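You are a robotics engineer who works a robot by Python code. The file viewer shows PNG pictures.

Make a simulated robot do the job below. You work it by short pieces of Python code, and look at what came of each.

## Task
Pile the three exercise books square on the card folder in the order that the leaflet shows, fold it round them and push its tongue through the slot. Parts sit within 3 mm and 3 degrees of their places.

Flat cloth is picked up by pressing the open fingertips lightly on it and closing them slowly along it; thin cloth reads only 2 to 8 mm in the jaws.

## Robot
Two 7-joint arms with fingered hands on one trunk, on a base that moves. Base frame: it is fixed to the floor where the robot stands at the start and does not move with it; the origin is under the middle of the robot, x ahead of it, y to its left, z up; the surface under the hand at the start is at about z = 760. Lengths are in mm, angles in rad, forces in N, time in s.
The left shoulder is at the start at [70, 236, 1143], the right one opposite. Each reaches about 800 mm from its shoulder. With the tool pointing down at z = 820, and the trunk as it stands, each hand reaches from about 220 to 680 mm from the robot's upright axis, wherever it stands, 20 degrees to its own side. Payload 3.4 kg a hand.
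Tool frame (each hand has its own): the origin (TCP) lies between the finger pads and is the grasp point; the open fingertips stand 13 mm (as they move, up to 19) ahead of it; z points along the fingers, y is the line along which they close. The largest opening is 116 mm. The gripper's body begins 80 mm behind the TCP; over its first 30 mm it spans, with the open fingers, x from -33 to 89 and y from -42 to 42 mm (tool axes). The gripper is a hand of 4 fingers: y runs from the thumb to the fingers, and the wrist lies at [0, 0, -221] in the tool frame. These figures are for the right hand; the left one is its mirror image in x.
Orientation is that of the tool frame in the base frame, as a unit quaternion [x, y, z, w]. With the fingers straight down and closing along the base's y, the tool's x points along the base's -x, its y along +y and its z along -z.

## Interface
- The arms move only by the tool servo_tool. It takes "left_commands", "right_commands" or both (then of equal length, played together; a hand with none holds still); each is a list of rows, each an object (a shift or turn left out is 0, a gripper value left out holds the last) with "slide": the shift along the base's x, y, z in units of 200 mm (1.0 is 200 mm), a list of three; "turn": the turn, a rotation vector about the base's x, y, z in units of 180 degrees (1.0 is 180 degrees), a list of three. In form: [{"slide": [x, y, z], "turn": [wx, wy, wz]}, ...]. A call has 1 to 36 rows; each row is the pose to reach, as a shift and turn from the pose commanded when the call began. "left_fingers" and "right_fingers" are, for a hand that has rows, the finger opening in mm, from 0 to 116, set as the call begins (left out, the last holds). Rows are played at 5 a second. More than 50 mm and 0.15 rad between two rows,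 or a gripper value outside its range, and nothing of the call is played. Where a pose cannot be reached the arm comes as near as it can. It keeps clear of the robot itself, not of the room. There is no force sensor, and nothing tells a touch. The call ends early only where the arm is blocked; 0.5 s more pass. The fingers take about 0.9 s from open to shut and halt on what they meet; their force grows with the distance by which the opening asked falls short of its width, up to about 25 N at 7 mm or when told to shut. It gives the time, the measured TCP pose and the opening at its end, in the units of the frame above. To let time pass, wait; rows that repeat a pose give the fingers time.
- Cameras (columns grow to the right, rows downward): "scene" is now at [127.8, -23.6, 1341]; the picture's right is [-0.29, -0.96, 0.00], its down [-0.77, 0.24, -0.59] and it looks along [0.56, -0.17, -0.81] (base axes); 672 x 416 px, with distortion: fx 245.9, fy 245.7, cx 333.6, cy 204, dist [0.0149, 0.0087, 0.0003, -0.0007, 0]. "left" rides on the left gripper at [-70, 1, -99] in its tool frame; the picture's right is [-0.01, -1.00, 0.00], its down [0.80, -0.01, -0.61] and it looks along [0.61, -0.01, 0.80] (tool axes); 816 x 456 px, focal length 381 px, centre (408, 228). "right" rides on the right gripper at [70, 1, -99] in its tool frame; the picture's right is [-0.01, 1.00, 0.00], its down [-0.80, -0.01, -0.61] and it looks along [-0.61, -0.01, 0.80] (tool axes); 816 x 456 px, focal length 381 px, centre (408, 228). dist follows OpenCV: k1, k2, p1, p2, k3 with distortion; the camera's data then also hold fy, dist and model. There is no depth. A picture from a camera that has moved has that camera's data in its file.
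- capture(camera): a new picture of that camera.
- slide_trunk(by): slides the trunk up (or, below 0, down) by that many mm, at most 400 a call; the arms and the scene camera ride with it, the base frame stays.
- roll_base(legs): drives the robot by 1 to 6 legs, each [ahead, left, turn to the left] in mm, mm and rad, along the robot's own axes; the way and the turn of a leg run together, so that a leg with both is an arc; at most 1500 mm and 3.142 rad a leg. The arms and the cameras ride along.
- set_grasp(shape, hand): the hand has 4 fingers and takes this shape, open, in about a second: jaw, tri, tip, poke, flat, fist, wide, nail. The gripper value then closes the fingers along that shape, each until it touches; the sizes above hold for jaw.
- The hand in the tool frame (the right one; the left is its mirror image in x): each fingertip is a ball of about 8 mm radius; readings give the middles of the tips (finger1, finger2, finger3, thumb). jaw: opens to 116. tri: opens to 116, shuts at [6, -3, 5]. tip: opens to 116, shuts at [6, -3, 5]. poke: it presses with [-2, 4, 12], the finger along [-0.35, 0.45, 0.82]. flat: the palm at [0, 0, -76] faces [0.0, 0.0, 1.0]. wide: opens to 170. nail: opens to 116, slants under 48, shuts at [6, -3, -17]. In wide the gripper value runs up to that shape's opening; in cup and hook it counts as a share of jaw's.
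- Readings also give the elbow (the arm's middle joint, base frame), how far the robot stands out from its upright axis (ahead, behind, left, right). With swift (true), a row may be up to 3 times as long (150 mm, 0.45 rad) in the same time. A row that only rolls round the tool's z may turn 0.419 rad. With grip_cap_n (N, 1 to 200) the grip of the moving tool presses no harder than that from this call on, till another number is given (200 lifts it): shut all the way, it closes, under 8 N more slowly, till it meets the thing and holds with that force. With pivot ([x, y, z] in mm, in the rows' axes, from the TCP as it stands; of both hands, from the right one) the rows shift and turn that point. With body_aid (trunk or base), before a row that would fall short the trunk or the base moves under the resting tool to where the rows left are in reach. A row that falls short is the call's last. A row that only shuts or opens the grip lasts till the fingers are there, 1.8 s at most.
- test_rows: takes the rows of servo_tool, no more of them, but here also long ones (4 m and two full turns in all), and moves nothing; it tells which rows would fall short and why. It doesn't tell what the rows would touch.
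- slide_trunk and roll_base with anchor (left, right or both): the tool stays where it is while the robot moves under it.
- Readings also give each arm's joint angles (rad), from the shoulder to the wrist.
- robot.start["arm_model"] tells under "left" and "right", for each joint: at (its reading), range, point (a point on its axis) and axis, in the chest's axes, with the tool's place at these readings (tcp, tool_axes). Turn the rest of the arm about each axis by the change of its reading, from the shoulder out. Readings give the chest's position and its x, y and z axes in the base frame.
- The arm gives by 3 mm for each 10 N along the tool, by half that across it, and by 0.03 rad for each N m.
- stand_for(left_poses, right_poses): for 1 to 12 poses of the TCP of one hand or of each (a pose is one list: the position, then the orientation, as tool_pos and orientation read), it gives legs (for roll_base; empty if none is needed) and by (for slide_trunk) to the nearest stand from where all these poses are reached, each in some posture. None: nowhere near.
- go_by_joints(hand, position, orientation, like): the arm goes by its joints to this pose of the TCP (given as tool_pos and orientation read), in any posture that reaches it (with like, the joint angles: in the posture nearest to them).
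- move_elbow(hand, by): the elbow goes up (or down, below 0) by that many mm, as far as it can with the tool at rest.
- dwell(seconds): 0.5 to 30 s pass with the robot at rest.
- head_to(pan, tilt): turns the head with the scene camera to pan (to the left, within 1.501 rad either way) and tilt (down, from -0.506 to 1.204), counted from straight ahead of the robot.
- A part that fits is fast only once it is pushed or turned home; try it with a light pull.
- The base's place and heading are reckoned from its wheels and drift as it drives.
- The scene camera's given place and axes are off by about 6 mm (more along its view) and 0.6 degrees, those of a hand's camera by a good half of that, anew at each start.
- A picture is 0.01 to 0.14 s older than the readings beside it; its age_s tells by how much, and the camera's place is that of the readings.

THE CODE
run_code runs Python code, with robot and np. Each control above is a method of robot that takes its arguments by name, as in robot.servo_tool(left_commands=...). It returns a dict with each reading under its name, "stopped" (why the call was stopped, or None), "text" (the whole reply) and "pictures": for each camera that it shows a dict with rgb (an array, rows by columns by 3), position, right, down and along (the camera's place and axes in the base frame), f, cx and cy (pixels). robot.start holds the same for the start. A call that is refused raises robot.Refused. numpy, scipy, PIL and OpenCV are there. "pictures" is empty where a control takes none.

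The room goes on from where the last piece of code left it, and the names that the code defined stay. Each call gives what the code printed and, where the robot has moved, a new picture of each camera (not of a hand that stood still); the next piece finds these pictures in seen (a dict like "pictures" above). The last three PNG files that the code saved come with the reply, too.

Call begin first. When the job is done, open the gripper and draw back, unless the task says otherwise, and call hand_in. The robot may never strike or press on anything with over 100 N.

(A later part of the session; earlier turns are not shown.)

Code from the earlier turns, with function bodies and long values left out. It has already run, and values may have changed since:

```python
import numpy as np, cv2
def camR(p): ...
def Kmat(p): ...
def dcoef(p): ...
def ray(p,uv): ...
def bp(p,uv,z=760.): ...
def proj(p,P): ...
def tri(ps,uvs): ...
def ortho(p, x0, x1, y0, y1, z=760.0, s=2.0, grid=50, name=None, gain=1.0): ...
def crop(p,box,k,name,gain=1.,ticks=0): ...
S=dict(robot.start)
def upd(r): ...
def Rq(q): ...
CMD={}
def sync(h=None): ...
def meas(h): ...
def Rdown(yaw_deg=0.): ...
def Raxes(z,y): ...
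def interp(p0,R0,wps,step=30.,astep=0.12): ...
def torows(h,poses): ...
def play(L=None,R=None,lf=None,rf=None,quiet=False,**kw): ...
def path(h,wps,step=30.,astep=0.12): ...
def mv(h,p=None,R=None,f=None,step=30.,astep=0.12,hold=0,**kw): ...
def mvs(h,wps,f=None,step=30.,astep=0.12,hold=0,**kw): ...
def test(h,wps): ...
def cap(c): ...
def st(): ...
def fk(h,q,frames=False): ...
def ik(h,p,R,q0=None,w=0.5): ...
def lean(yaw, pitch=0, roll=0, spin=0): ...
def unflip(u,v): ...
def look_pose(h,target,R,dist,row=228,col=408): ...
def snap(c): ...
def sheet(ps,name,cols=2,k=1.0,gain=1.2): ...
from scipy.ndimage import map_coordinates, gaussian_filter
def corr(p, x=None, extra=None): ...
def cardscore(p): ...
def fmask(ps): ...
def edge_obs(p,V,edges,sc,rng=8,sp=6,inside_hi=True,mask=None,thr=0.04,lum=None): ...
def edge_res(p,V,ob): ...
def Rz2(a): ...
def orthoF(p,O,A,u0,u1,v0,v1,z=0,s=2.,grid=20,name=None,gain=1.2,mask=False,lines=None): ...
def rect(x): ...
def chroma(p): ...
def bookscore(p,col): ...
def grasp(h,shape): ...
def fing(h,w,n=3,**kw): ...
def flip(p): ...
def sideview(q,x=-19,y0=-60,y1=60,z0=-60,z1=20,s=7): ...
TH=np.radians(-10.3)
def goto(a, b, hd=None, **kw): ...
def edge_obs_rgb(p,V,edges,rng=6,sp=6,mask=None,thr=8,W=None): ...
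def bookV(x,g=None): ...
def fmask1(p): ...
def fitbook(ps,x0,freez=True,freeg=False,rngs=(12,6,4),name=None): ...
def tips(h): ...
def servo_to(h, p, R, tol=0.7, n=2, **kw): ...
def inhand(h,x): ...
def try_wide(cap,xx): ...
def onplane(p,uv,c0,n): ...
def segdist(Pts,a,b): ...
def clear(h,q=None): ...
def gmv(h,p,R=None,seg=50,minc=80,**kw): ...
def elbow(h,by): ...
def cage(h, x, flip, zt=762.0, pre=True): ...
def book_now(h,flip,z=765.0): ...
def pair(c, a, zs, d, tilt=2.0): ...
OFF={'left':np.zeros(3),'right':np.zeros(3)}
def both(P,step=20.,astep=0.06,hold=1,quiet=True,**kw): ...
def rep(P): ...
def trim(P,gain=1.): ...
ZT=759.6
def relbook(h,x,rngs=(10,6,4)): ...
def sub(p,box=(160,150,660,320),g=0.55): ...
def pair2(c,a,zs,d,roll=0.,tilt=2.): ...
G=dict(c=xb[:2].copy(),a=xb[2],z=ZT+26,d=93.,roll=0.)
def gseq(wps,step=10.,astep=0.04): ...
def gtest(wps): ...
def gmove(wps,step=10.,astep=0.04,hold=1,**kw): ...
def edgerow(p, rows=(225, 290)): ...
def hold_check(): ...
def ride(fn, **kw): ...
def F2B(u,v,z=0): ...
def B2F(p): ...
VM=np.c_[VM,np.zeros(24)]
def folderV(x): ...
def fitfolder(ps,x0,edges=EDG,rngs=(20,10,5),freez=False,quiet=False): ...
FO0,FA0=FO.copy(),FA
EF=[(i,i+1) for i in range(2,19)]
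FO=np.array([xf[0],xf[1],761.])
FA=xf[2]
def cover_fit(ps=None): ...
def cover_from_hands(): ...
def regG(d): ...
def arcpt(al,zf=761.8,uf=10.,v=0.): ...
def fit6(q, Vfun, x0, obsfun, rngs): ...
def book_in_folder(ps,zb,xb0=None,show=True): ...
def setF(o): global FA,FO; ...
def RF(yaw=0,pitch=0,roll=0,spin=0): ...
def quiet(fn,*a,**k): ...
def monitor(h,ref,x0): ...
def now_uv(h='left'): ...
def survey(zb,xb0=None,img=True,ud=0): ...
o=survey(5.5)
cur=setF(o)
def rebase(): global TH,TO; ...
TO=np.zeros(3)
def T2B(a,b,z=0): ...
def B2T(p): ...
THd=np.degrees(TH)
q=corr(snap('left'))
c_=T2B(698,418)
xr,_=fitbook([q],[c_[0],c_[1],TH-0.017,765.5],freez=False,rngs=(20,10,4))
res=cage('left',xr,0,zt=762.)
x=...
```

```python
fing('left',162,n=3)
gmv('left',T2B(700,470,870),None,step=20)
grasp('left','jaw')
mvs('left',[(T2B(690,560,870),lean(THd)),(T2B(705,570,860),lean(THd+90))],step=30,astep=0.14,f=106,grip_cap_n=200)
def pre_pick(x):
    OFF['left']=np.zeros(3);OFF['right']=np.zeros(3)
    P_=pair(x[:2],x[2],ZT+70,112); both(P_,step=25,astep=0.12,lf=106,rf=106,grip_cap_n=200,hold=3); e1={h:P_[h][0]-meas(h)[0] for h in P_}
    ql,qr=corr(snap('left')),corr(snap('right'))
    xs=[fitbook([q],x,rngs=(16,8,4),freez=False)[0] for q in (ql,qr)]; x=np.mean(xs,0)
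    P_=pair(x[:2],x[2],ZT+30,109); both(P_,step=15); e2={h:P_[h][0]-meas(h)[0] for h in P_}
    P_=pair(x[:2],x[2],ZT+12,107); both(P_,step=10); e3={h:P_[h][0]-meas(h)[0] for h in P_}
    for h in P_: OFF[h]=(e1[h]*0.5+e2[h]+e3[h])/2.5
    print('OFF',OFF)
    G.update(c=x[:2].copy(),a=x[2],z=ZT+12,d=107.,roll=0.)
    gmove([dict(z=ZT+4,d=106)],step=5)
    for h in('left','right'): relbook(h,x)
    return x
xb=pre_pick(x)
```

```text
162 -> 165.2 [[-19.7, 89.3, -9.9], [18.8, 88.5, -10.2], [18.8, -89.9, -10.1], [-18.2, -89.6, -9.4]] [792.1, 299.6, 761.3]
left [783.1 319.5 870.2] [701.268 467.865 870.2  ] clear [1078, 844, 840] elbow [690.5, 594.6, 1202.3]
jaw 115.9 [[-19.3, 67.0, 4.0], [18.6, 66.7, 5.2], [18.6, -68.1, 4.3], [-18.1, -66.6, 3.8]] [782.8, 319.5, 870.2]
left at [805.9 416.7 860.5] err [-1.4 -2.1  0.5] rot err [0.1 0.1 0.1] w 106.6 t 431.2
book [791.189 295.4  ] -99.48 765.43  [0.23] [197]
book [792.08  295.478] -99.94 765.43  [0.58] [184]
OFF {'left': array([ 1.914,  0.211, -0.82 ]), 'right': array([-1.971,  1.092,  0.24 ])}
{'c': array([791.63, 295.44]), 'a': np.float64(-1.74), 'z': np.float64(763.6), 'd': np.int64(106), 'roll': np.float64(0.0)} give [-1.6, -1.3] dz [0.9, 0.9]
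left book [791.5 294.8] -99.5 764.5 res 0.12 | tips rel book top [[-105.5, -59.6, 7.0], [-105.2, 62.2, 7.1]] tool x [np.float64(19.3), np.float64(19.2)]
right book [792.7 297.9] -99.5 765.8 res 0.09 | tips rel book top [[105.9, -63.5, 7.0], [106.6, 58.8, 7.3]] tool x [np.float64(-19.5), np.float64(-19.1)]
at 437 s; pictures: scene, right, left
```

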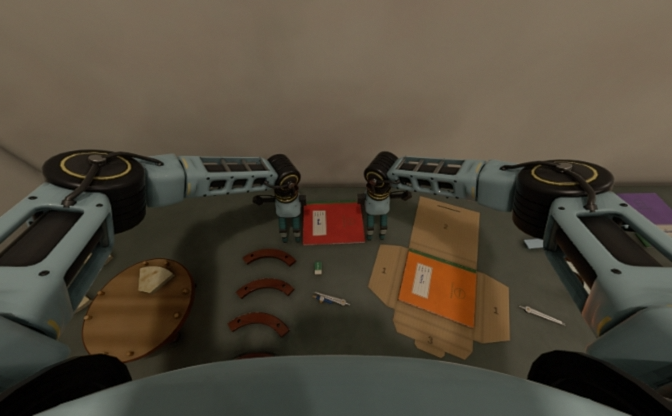

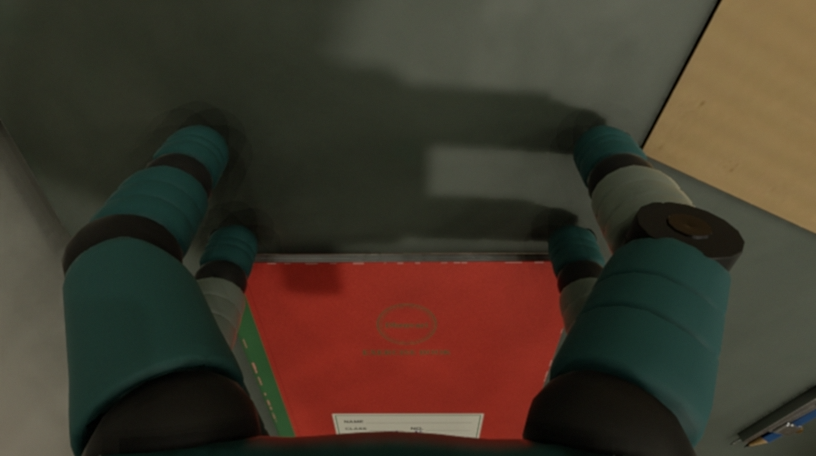

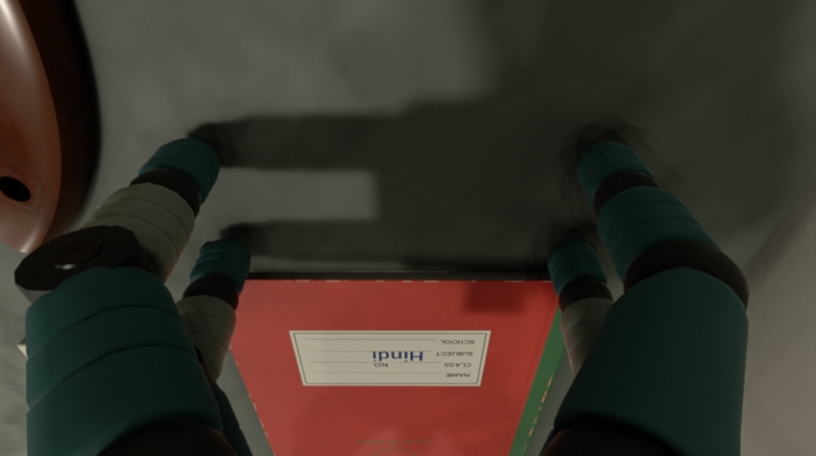

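```python
sp=Rz2(G['a'])@[0,1,0]
OFF['left']=OFF['left']+sp*(-1.3+1.5); OFF['right']=OFF['right']+sp*(2.3+1.5)
def edgerow(p,rows=(225,290)):
    a=gaussian_filter(p['rgb'].astype(float),(0.6,3,0))+12; c=a/a.sum(2,keepdims=True); s=np.abs(c[...,0]-c[...,1])+np.abs(c[...,2]-c[...,1])*0.7; out=[]
    for col in (280,400,520):
        pr=s[rows[0]:rows[1],col]; g=np.gradient(pr); k=np.argmax(g); lo=max(k-2,0); w=np.clip(g[lo:k+3],0,None); out.append(float(round(rows[0]+(np.arange(lo,lo+len(w))*w).sum()/w.sum(),1)))
    return out
gmove([dict(z=ZT-0.6,d=102)],step=3); hold_check()
gmove([dict(z=ZT-1.2,d=98)],step=2); hold_check()
gmove([dict(d=93.5)],step=1.5); hold_check()
gmove([dict(z=ZT+8)],step=2); hold_check()
```

```text
{'c': array([791.63, 295.44]), 'a': np.float64(-1.74), 'z': np.float64(759.0), 'd': np.int64(102), 'roll': np.float64(0.0)} give [-1.4, 0.5] dz [1.5, -0.2]
edge rows [274.8, 276.3, 279.9] [264.0, 262.7, 260.4] TCP gap 240.6 t 438.5
{'c': array([791.63, 295.44]), 'a': np.float64(-1.74), 'z': np.float64(758.4), 'd': np.int64(98), 'roll': np.float64(0.0)} give [-0.8, 0.3] dz [1.5, 0.3]
edge rows [269.9, 271.2, 274.0] [258.3, 257.7, 256.2] TCP gap 232.9 t 439.6
{'c': array([791.63, 295.44]), 'a': np.float64(-1.74), 'z': np.float64(758.4), 'd': np.float64(93.5), 'roll': np.float64(0.0)} give [2.9, 2.8] dz [2.0, 0.9]
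edge rows [265.4, 266.9, 269.9] [254.2, 254.0, 253.2] TCP gap 230.2 t 440.5
{'c': array([791.63, 295.44]), 'a': np.float64(-1.74), 'z': np.float64(767.6), 'd': np.float64(93.5), 'roll': np.float64(0.0)} give [0.5, 4.1] dz [0.7, -1.2]
edge rows [258.9, 259.4, 262.9] [248.1, 246.9, 243.1] TCP gap 229.0 t 442.1
at 442 s; pictures: scene, right, left
```

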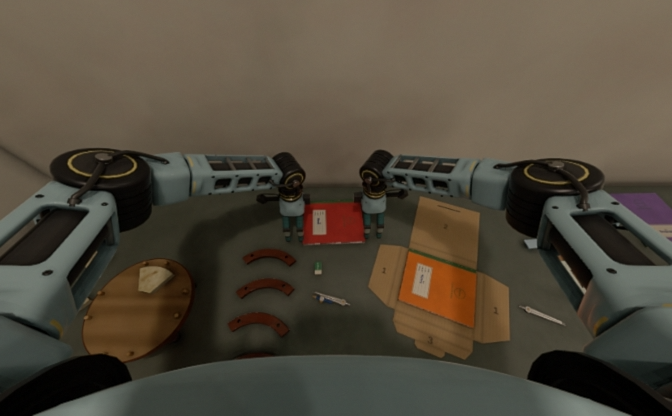

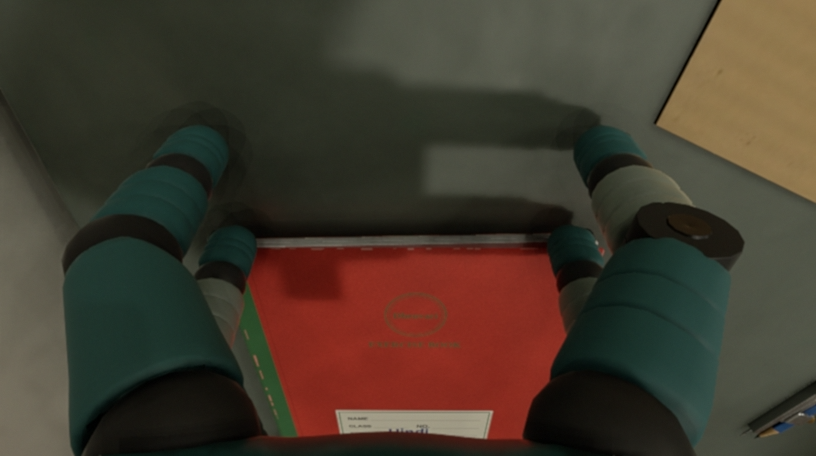

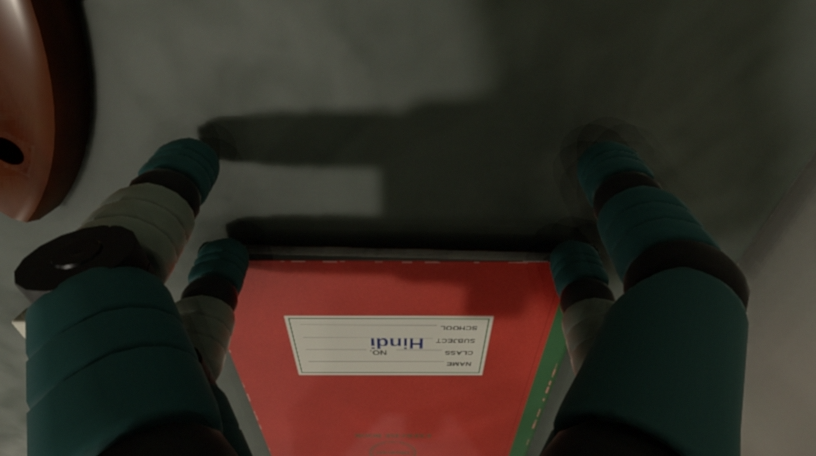

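```python
gmove([dict(z=ZT+14,roll=12)],astep=0.025); hold_check()
gmove([dict(z=ZT+30,roll=27)],astep=0.025); hold_check()
gmove([dict(z=ZT+100)],step=8); hold_check()
```

```text
{'c': array([791.63, 295.44]), 'a': np.float64(-1.74), 'z': np.float64(773.6), 'd': np.float64(93.5), 'roll': np.int64(12)} give [0.7, 3.8] dz [0.0, 0.4]
edge rows [258.1, 258.9, 260.2] [244.3, 245.0, 232.1] TCP gap 231.6 t 444.5
{'c': array([791.63, 295.44]), 'a': np.float64(-1.74), 'z': np.float64(789.6), 'd': np.float64(93.5), 'roll': np.int64(27)} give [1.5, 3.8] dz [-0.2, -0.3]
edge rows [260.9, 259.2, 258.7] [249.3, 282.9, 247.9] TCP gap 232.6 t 447.2
{'c': array([791.63, 295.44]), 'a': np.float64(-1.74), 'z': np.float64(859.6), 'd': np.float64(93.5), 'roll': np.int64(27)} give [1.6, 4.5] dz [-0.1, -1.9]
edge rows [262.2, 262.2, 259.7] [245.8, 248.2, 245.8] TCP gap 233.3 t 449.6
at 450 s; pictures: scene, right, left
```

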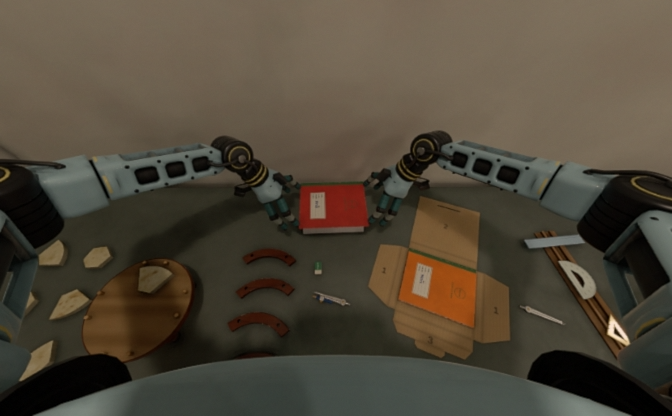

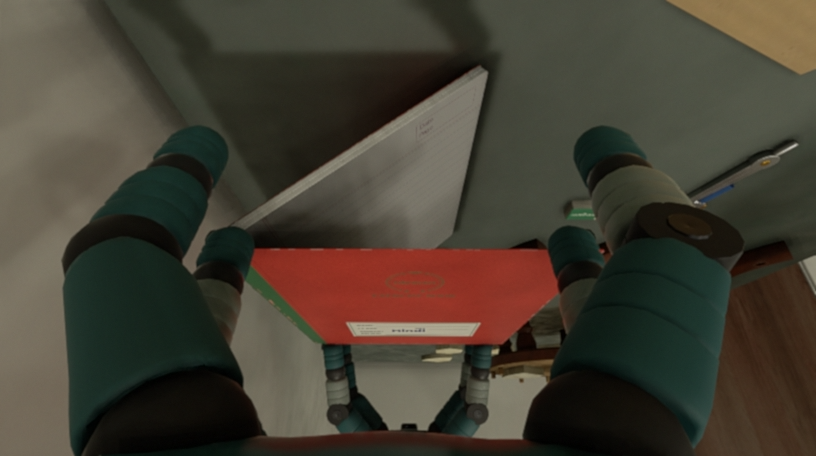

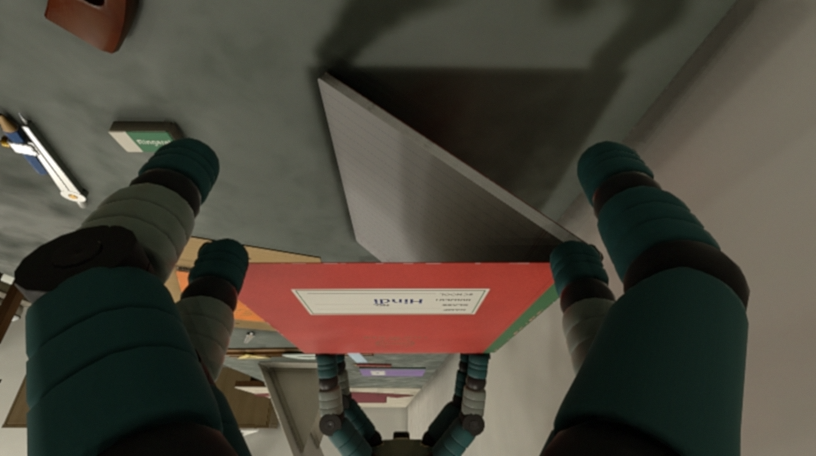

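```python
gmove([dict(z=ZT+145),dict(z=ZT+165,step=4),dict(z=ZT+225)],step=8); hold_check()
def leg_to(pxy,hd=None):
    x,y,h=S['robot x, y, heading']; d=Rz2(h).T@np.array([pxy[0]-x,pxy[1]-y,0]); return [float(d[0]),float(d[1]),0.]
STN=F2B(-495,0)
ride(robot.roll_base,legs=[leg_to(STN)]); hold_check()
ride(robot.roll_base,legs=[[0,0,float(FA-S['robot x, y, heading'][2])]]); hold_check()
ql,qr,qs=corr(snap('left')),corr(snap('right')),corr(snap('scene'))
sheet([{'rgb':orthoF(q,FO,FA,-180,310,-200,200,s=1.4,lines=[np.r_[VM[:,:2],VM[:1,:2]]])} for q in (ql,qr,qs)],'a.png',cols=3,gain=1.)
```

```text
{'c': array([791.63, 295.44]), 'a': np.float64(-1.74), 'z': np.float64(984.6), 'd': np.float64(93.5), 'roll': np.int64(27)} give [2.1, 4.6] dz [-0.9, -0.4]
edge rows [263.0, 262.4, 262.2] [248.0, 247.5, 246.9] TCP gap 234.0 t 454.1
base [112.8   335.1    -0.203] [ 41.478 348.604   0.   ] chest 1233.3 meas-cmd [array([-3.8, -0.7,  1.3]), array([-2.9, -4.5, -1.8])]
edge rows [262.4, 262.0, 261.4] [248.1, 247.0, 248.1] TCP gap 230.8 t 456.1
base [118.    333.2    -0.578] [ 46.954 347.786   0.   ] chest 1233.7 meas-cmd [array([-5.6,  7.8,  1. ]), array([-4.2,  3.2,  0. ])]
edge rows [263.0, 260.1, 261.4] [248.1, 247.2, 247.8] TCP gap 230.5 t 458.3
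at 458 s; pictures: scene, right, left, a.png
```

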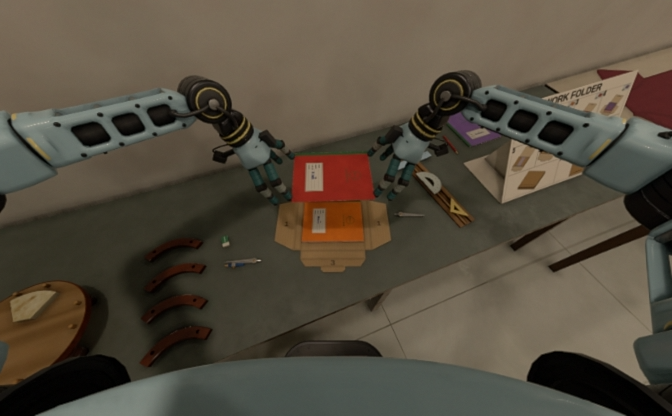

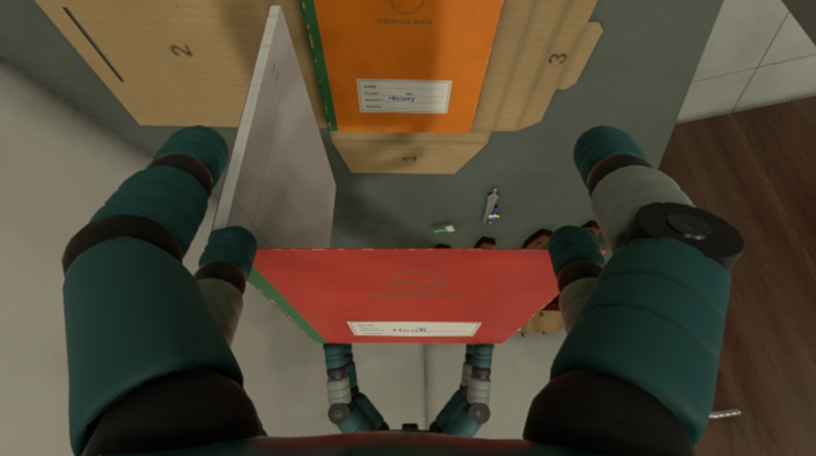

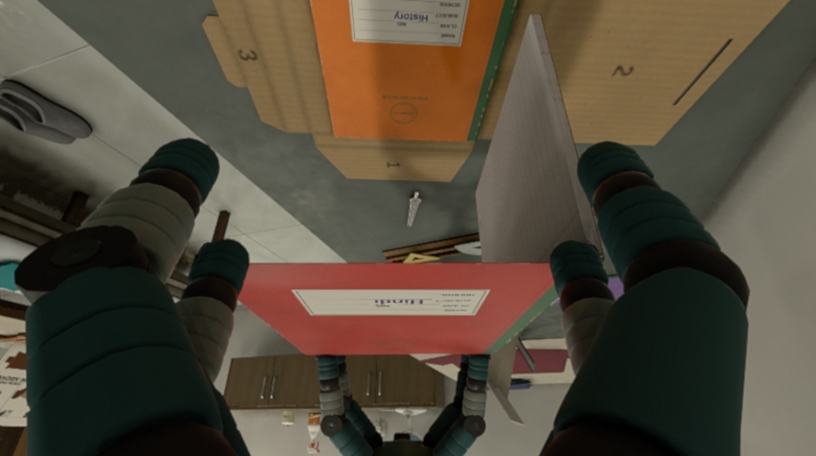

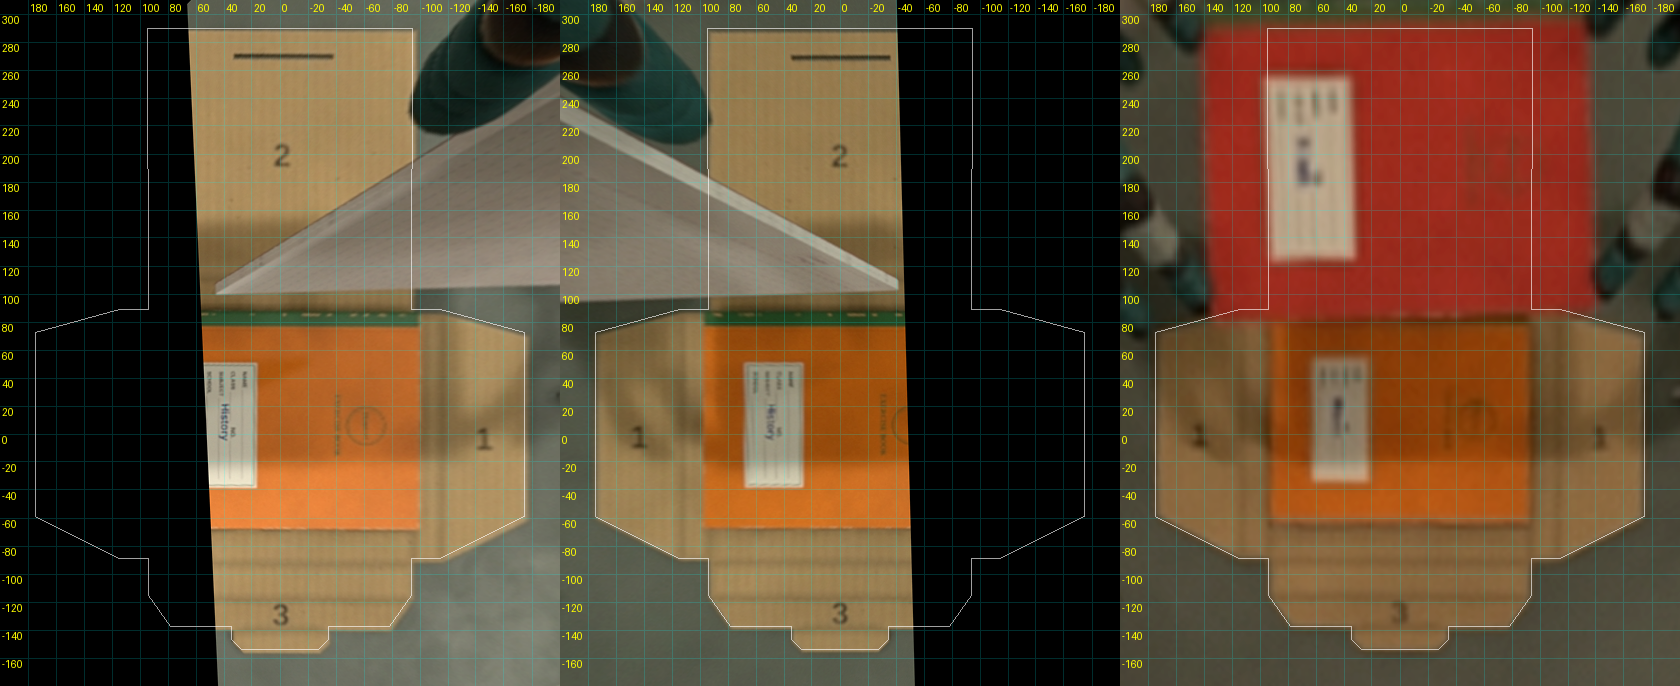

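```python
def relocate(ps,edges=None):
    global FO,FA
    xs=[fitfolder([q],[FO[0],FO[1],FA,761],edges=edges or EF+[(22,23)],rngs=(12,6,4),freez=True) for q in ps]
    xf=np.mean(xs,0); FO=np.array([xf[0],xf[1],761.]); FA=xf[2]; return xs
relocate([ql,qr])
dG=cover_from_hands(); print(dG); regG(np.r_[dG[:2],0])
gmove([dict(c=F2B(-140,0),a=FA-np.pi/2,z=950),dict(z=922)],step=7,hold=3); hold_check()
def cover_rel():
    out=[]
    for h in ('left','right'):
        q=corr(snap(h))
        xf_=quiet(fitfolder,[q],[FO[0],FO[1],FA,761],rngs=(12,6,4),freez=True)
        xc,_=quiet(fitbook,[q],[*G['c'],G['a'],G['z']+5],rngs=(14,8,4))
        r_=np.r_[(Rz2(xf_[2]).T@np.r_[xc[:2]-xf_[:2],0])[:2],xc[3]-xf_[3],np.degrees(xc[2]-xf_[2])+90]; out.append(r_)
        print(h,'cover u,v,z,deg',r_.round(1),'folder z',xf_[3].round(1),'abs',B2F([xc[0],xc[1],xc[3]]).round(1))
    return out
cover_rel(); print(B2F([*G['c'],G['z']]),meas('left')[0][2],meas('right')[0][2])
```

```text
code18:56: RuntimeWarning: invalid value encountered in divide
  t=b-a;t/=np.linalg.norm(t,axis=1,keepdims=True)
folder [530.816  66.446] -33.03 761.66 [0.05] [97]
folder [531.503  67.017] -32.73 760.33 [0.03] [89]
[-2.99   5.117  0.205]
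{'c': array([413.59, 142.74]), 'a': np.float64(-2.14), 'z': np.int64(922), 'd': np.float64(93.5), 'roll': np.int64(27)} give [2.0, 4.7] dz [0.8, 1.3]
edge rows [263.3, 263.0, 262.0] [247.4, 248.2, 249.0] TCP gap 234.0 t 464.6
left cover u,v,z,deg [-142.3    1.   166.6    1.7] folder z 760.0 abs [-142.3   -1.5  165.6]
right cover u,v,z,deg [-143.     0.2  165.    -0.9] folder z 762.3 abs [-142.1    0.2  166.2]
[-140.    0.  161.] 923.6 925.2
at 465 s; pictures: scene, right, left
```

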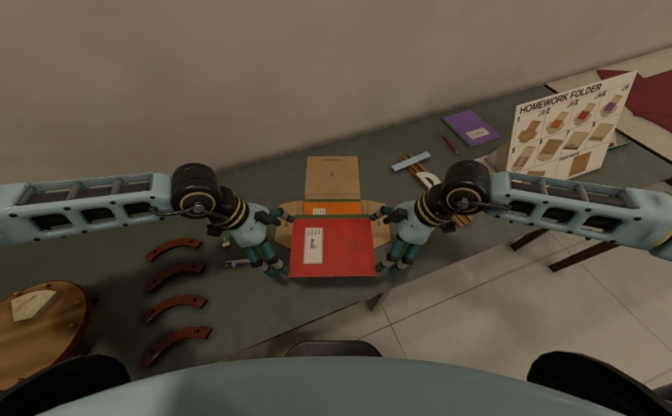

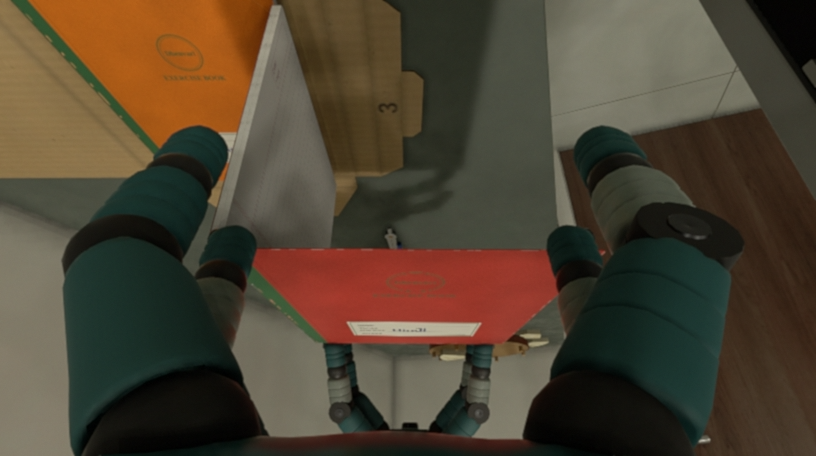

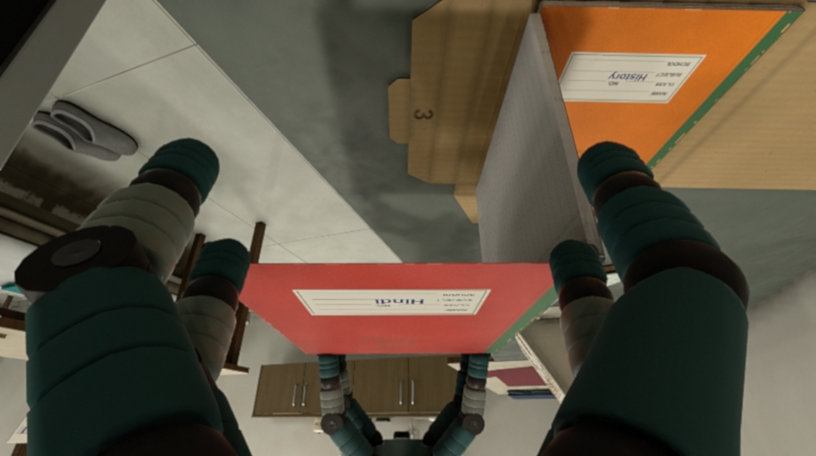

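```python
def arc2(al,zc,piv,shift,v=0.):
    a=np.radians(al); return dict(c=F2B(piv-shift*np.clip((al-50)/30,0,1)+151.1*np.sin(a),v),z=zc-151.1*(1-np.cos(a)))
zc_,piv,sh=913.9,-128.5,8.8
gmove([dict(c=F2B(-138,0),z=916.3),dict(c=F2B(-131,0),z=914.3),dict(c=F2B(-124,0),z=913.7)]+[arc2(a,zc_,piv,sh) for a in (6,10,15,20,25)],step=4); hold_check()
A1=[snap('left'),snap('right')]
sheet([sub(p,(160,0,660,400)) for p in A1],'a.png',k=1.3,gain=1.0)
```

```text
{'c': array([476.87, 101.82]), 'a': np.float64(-2.14), 'z': np.float64(899.74), 'd': np.float64(93.5), 'roll': np.int64(27)} give [0.3, 4.3] dz [0.4, -0.8]
edge rows [264.0, 263.9, 262.8] [248.4, 249.9, 250.0] TCP gap 231.9 t 469.9
at 470 s; pictures: scene, right, left, a.png
```

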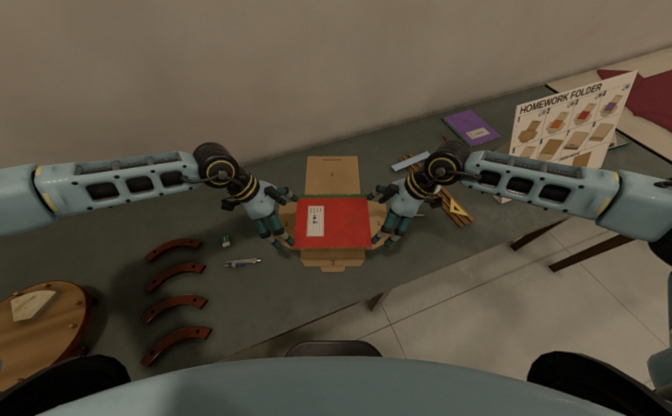

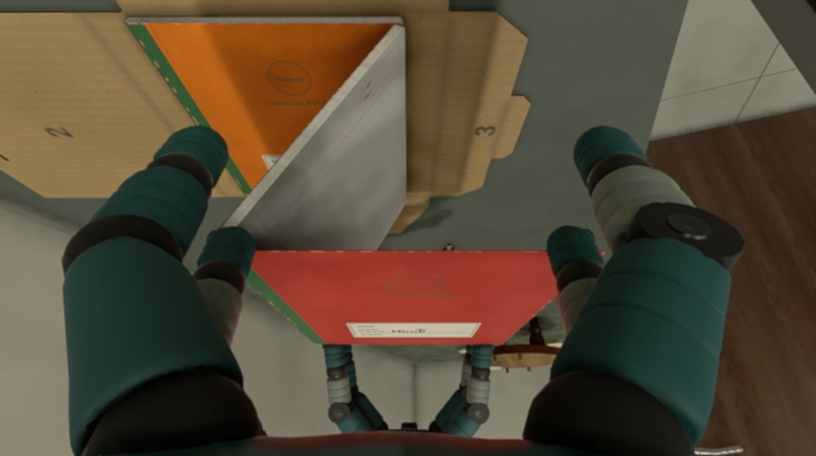

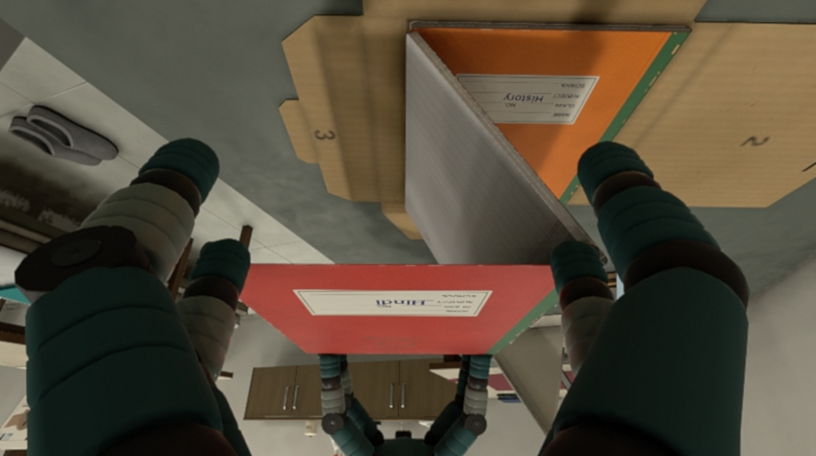

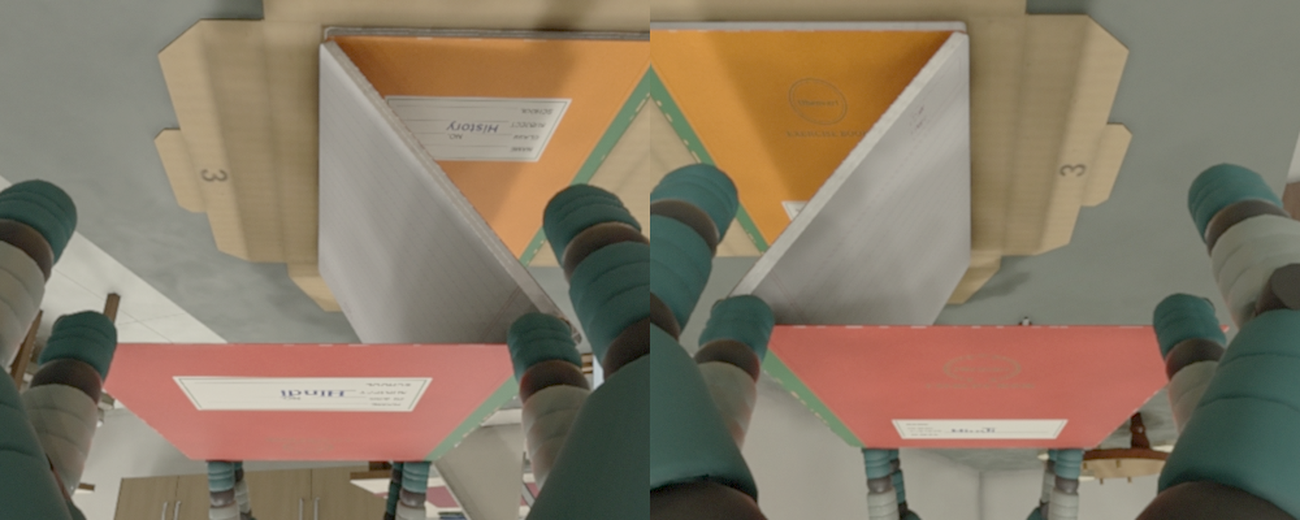

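```python
gmove([arc2(a,zc_,piv,sh) for a in (30,36,42,50,58,66,73,80)],step=6); hold_check()
gmove([dict(**arc2(83,zc_,piv,sh),roll=18)],astep=0.025,step=4); hold_check()
cover_rel(); print(B2F([*G['c'],G['z']]))
```

```text
{'c': array([540.82,  60.49]), 'a': np.float64(-2.14), 'z': np.float64(789.04), 'd': np.float64(93.5), 'roll': np.int64(27)} give [0.7, 5.2] dz [0.6, 0.3]
edge rows [261.7, 260.1, 253.8] [245.3, 246.0, 248.0] TCP gap 233.2 t 476.1
{'c': array([541.8 ,  59.85]), 'a': np.float64(-2.14), 'z': np.float64(781.21), 'd': np.float64(93.5), 'roll': np.int64(18)} give [2.0, 4.6] dz [0.2, -0.6]
edge rows [259.9, 226.1, 227.5] [247.7, 246.1, 246.8] TCP gap 234.2 t 478.1
left cover u,v,z,deg [10.3 -0.8 22.2  1.4] folder z 760.8 abs [10.  -1.5 22. ]
right cover u,v,z,deg [10.2  0.7 22.  -0.6] folder z 761.4 abs [ 9.1  1.1 22.4]
[12.674 -0.    20.214]
at 478 s; pictures: scene, right, left
```

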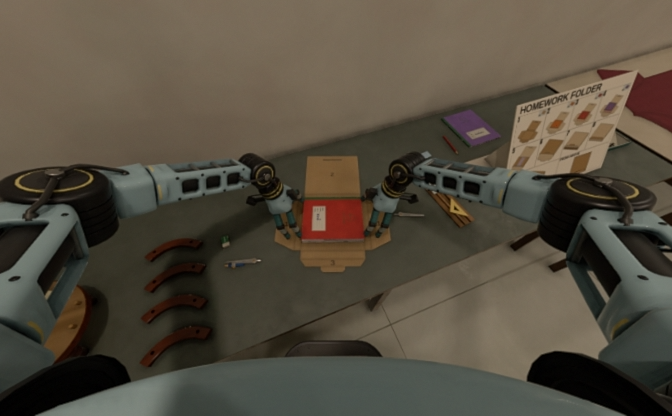

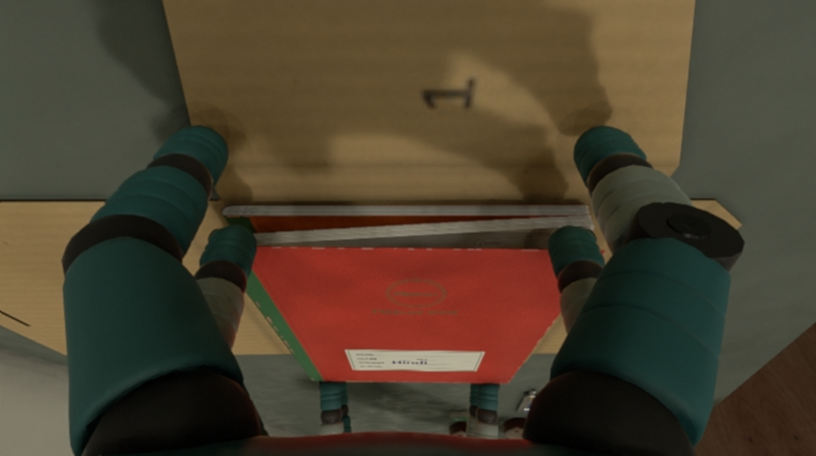

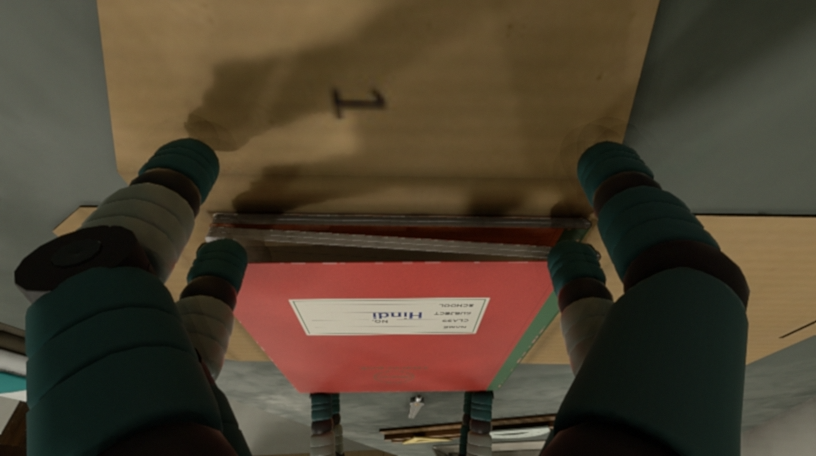

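```python
gmove([dict(c=F2B(13.7,0),z=775.5,roll=16),dict(z=771.3,roll=14)],astep=0.02,step=2.5); hold_check()
cover_rel()
gmove([dict(d=97),dict(d=103,z=773)],step=1.5)
gmove([dict(d=115,z=790)],step=10)
o=survey(11); cur=setF(o); print(FO,np.degrees(FA),cur)
```

```text
{'c': array([542.66,  59.29]), 'a': np.float64(-2.14), 'z': np.float64(771.3), 'd': np.float64(93.5), 'roll': np.int64(14)} give [0.7, 3.9] dz [0.7, -0.3]
edge rows [259.6, 259.9, 259.3] [247.2, 246.4, 247.2] TCP gap 231.9 t 479.8
left cover u,v,z,deg [11.7 -1.6 12.3  0.9] folder z 762.1 abs [11.8 -1.8 13.4]
right cover u,v,z,deg [11.2 -0.6 12.3  0.1] folder z 762.0 abs [11.5  0.7 13.3]
{'c': array([542.66,  59.29]), 'a': np.float64(-2.14), 'z': np.int64(773), 'd': np.int64(103), 'roll': np.int64(14)} give [-3.4, 0.6] dz [0.2, -0.4]
{'c': array([542.66,  59.29]), 'a': np.float64(-2.14), 'z': np.int64(790), 'd': np.int64(115), 'roll': np.int64(14)} give [-3.6, -0.0] dz [-0.4, -0.8]
folder [529.716  65.498] -32.8 761.43 [0.25] [253]
book [539.873  58.56 ] -122.47 772.43  [0.21] [173]
  book in folder u,v,deg [12.3  -0.33  0.33]
folder [531.673  67.558] -32.89 761.3 [0.07] [210]
book [541.367  59.896] -122.57 772.3  [0.54] [162]
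  book in folder u,v,deg [12.3  -1.17  0.32]
[530.694  66.528 761.   ] -32.843995676106275 [12.299 -0.75   0.326]
at 485 s; pictures: scene, right, left, a.png
```

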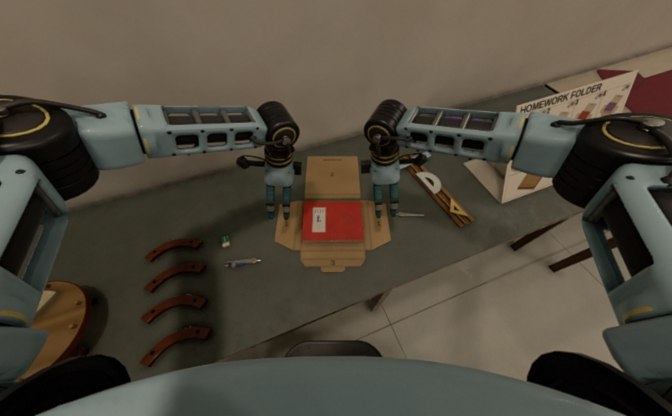

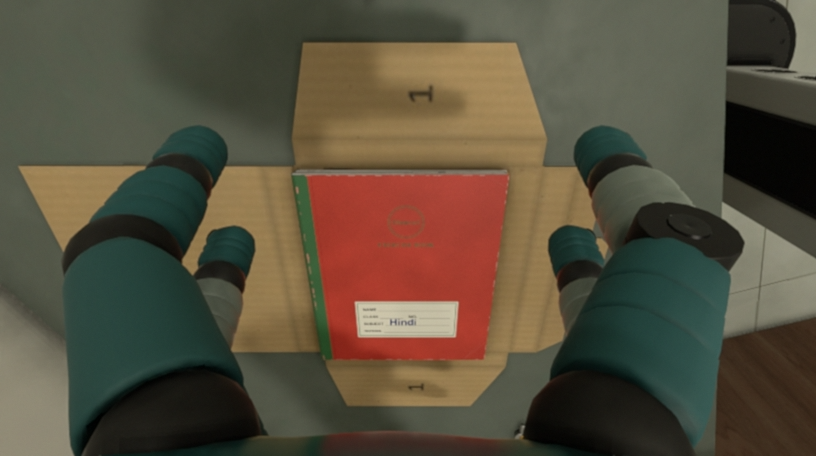

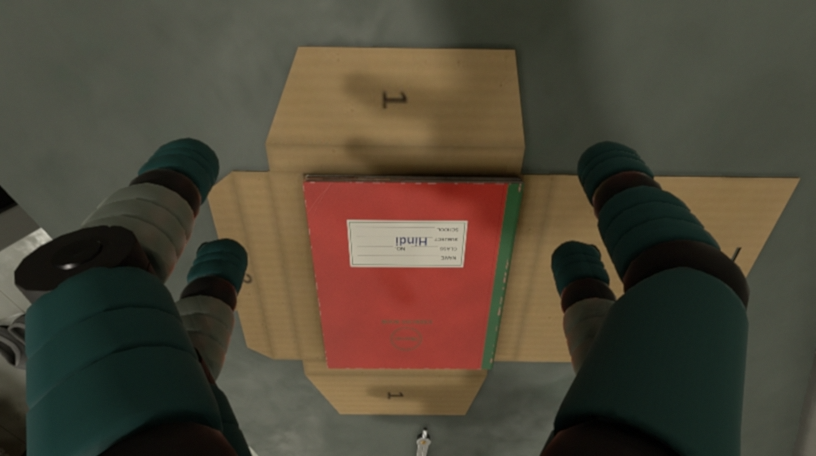

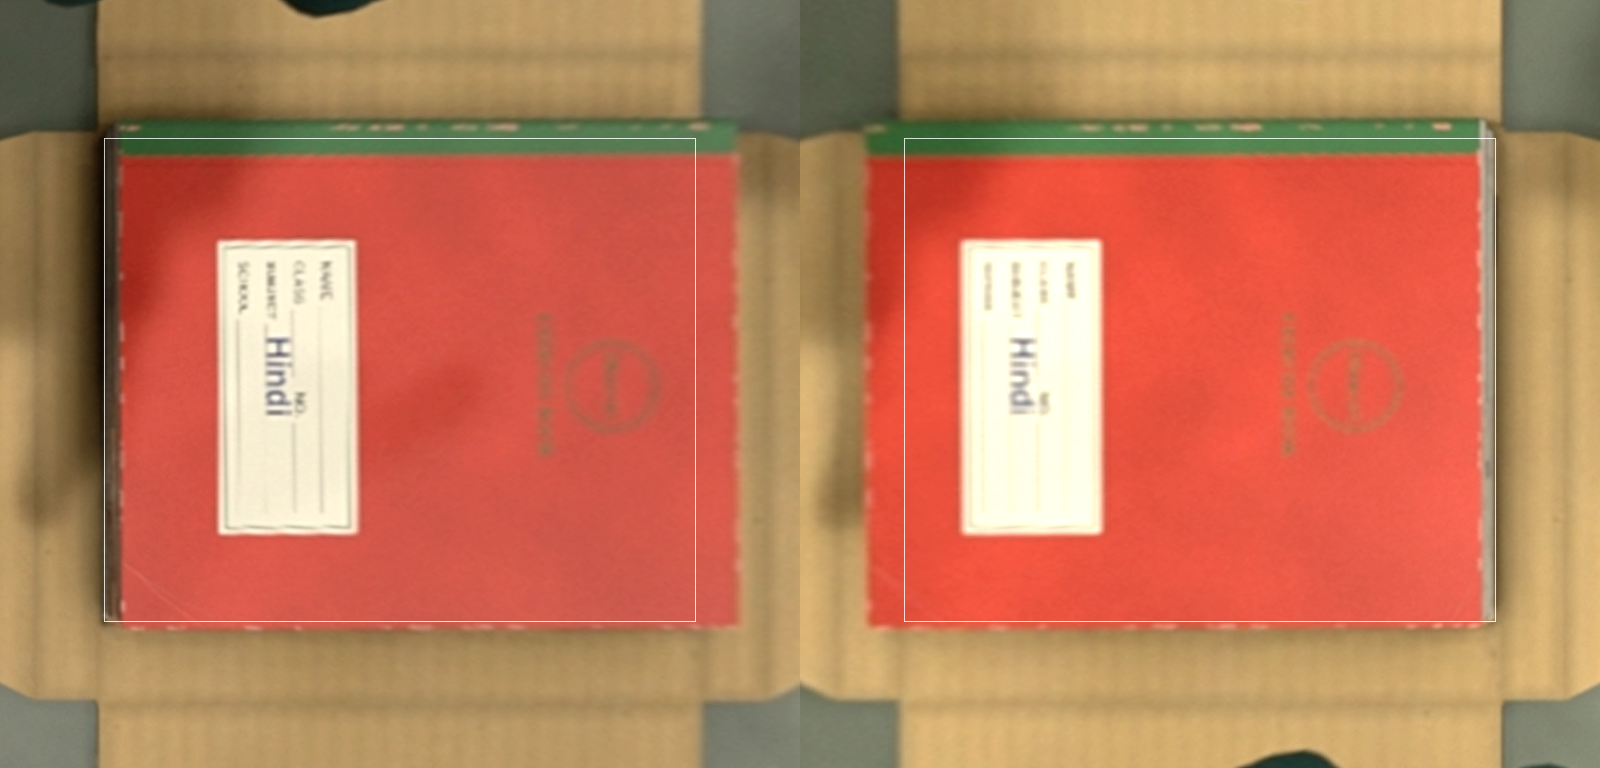

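```python
rebase(); THd=np.degrees(TH)
play(L=path('left',[(F2B(-60,240,290),RF(0))],40,0.13),R=path('right',[(F2B(-60,-240,290),RF(90))],40,0.13),quiet=True)
upd(robot.slide_trunk(by=1320-S['chest position'][2])); sync(); st()
grasp('left','wide')
goto(15,346)
goto(15,-640)
upd(robot.head_to(pan=0.0,tilt=1.0)); qs=corr(snap('scene'))
orthoF(qs,T2B(0,0,762),TH,200,860,-1100,-200,s=1.5,grid=50,name='a.png',gain=1.4);
```

```text
left_tool_pos [605.1, 297.9, 1134.1]
left_orientation [0.282, 0.959, -0.002, 0.002]
left_gripper_width 107.1
left_joint angles [1.913, 1.059, -1.829, 2.005, -1.407, 1.536, -0.646]
left_elbow [550.8, 603.1, 1361.7]
right_tool_pos [349.0, -104.5, 1133.8]
right_orientation [-0.479, 0.878, 0.001, -0.001]
right_gripper_width 107.4
right_joint angles [1.766, 1.079, -1.663, 1.99, -1.456, 1.607, 0.906]
right_elbow [52.3, -173.5, 1342.4]
robot x, y, heading [118.0, 333.2, -0.578]
chest position [117.1, 332.9, 1314.4]
trunk travel left (down, up) [-823.0, 117.0]
stands out [526.0, 263.0, 530.0, 530.0]
time 489.9
wide 166.3 [[-19.1, 94.2, -12.7], [19.6, 94.0, -13.2], [18.6, -93.7, -14.0], [-18.0, -89.5, -9.7]] [606.5, 299.7, 1134.1]
base [86.7, 341.4, -0.206] [ 16.961 348.541   0.   ] None []
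base [-109.3, -631.0, -0.202] [  22.254 -643.402    0.   ] None []
at 500 s; pictures: scene, right, left, a.png
```

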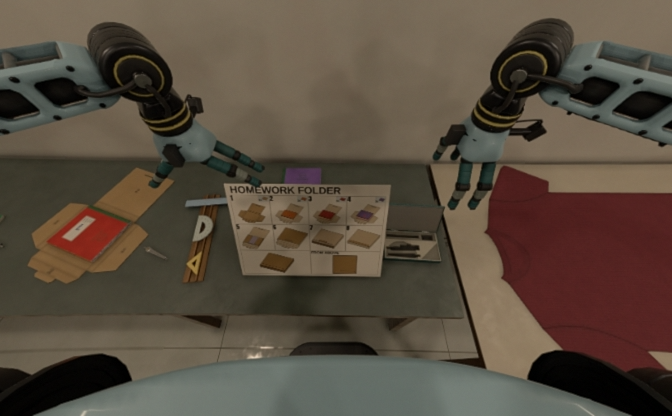

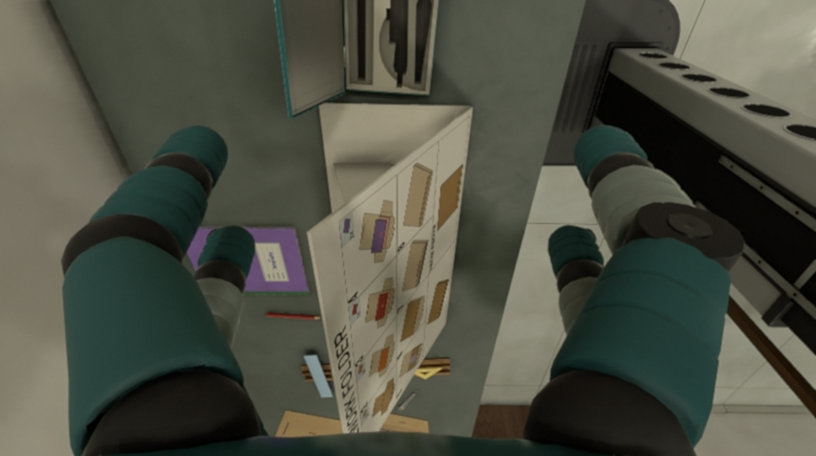

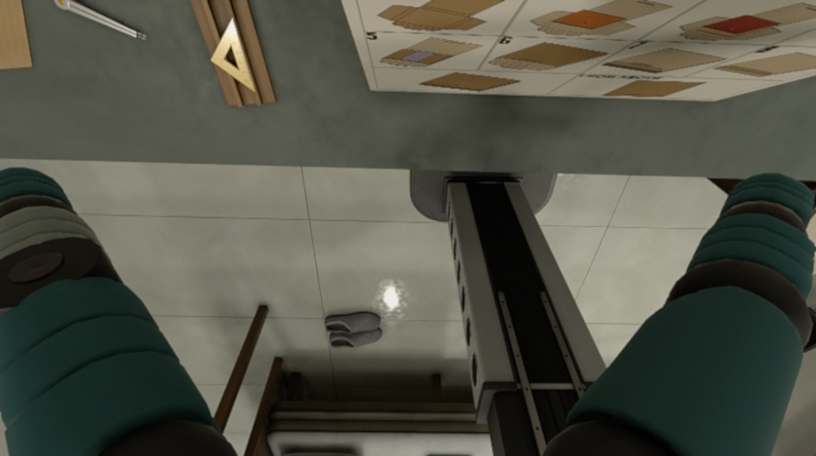

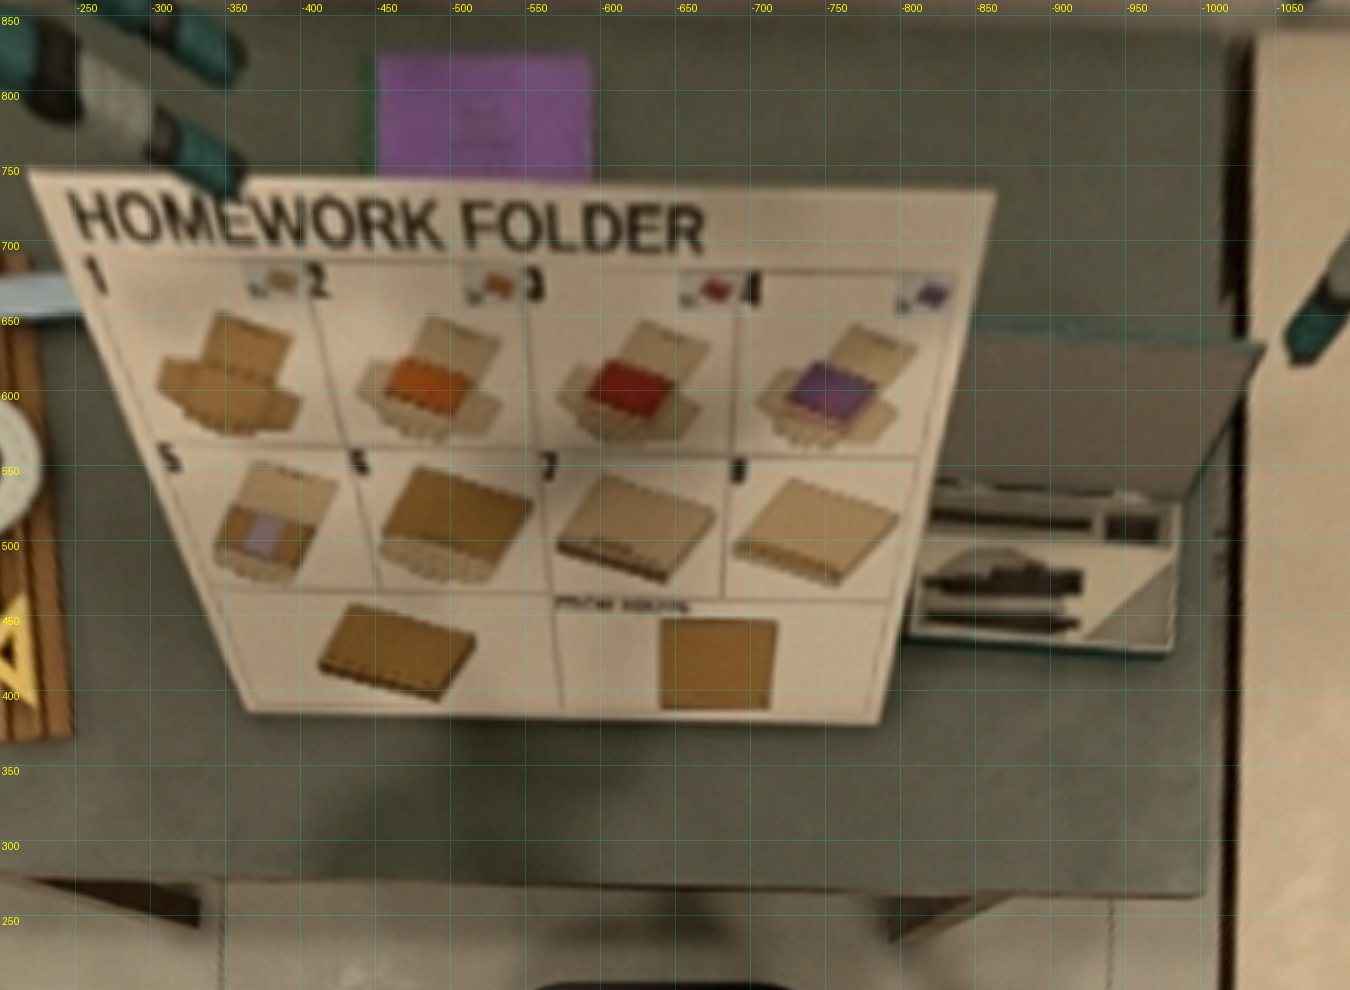

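```python
goto(230,-635)
LEAF=np.array([T2B(535,b,1020) for b in np.linspace(-798,-355,45)])
mvs('right',[(T2B(700,-880,1130),lean(THd+90))],step=40)
gmv('left',T2B(720,-500,1060),lean(THd,15),seg=100,f=162)
upd(robot.slide_trunk(by=1275-S['chest position'][2])); sync()
gmv('left',T2B(725,-520,900),lean(THd,10),seg=60,hold=1)
q=corr(snap('left')); c_=T2B(727,-516); xp,_=fitbook([q],[c_[0],c_[1],TH-0.01,765.2],freez=False,rngs=(24,12,6,4)); print(B2T([*xp[:2],0]))
```

```text
base [100.3, -665.4, -0.206] [ 234.474 -634.576    0.   ] None []
right at [ 504.9 -998.  1131.2] err [-1.5  2.1  1.2] rot err [-0.   0.   0.3] w 107.4 t 504.2
left [ 601.1 -632.1 1060.3] [ 718.112 -500.397 1060.3  ] clear [334, 286, 186] elbow [464.1, -334.2, 1345.6]
left [ 603.8 -653.8  899.3] [ 725.157 -521.099  899.3  ] clear [240, 174, 163] elbow [482.7, -385.1, 1248.2]
book [ 603.576 -654.074] -11.93 765.2  [0.42] [171]
[ 724.993 -521.413    0.   ]
at 511 s; pictures: scene, right, left
```

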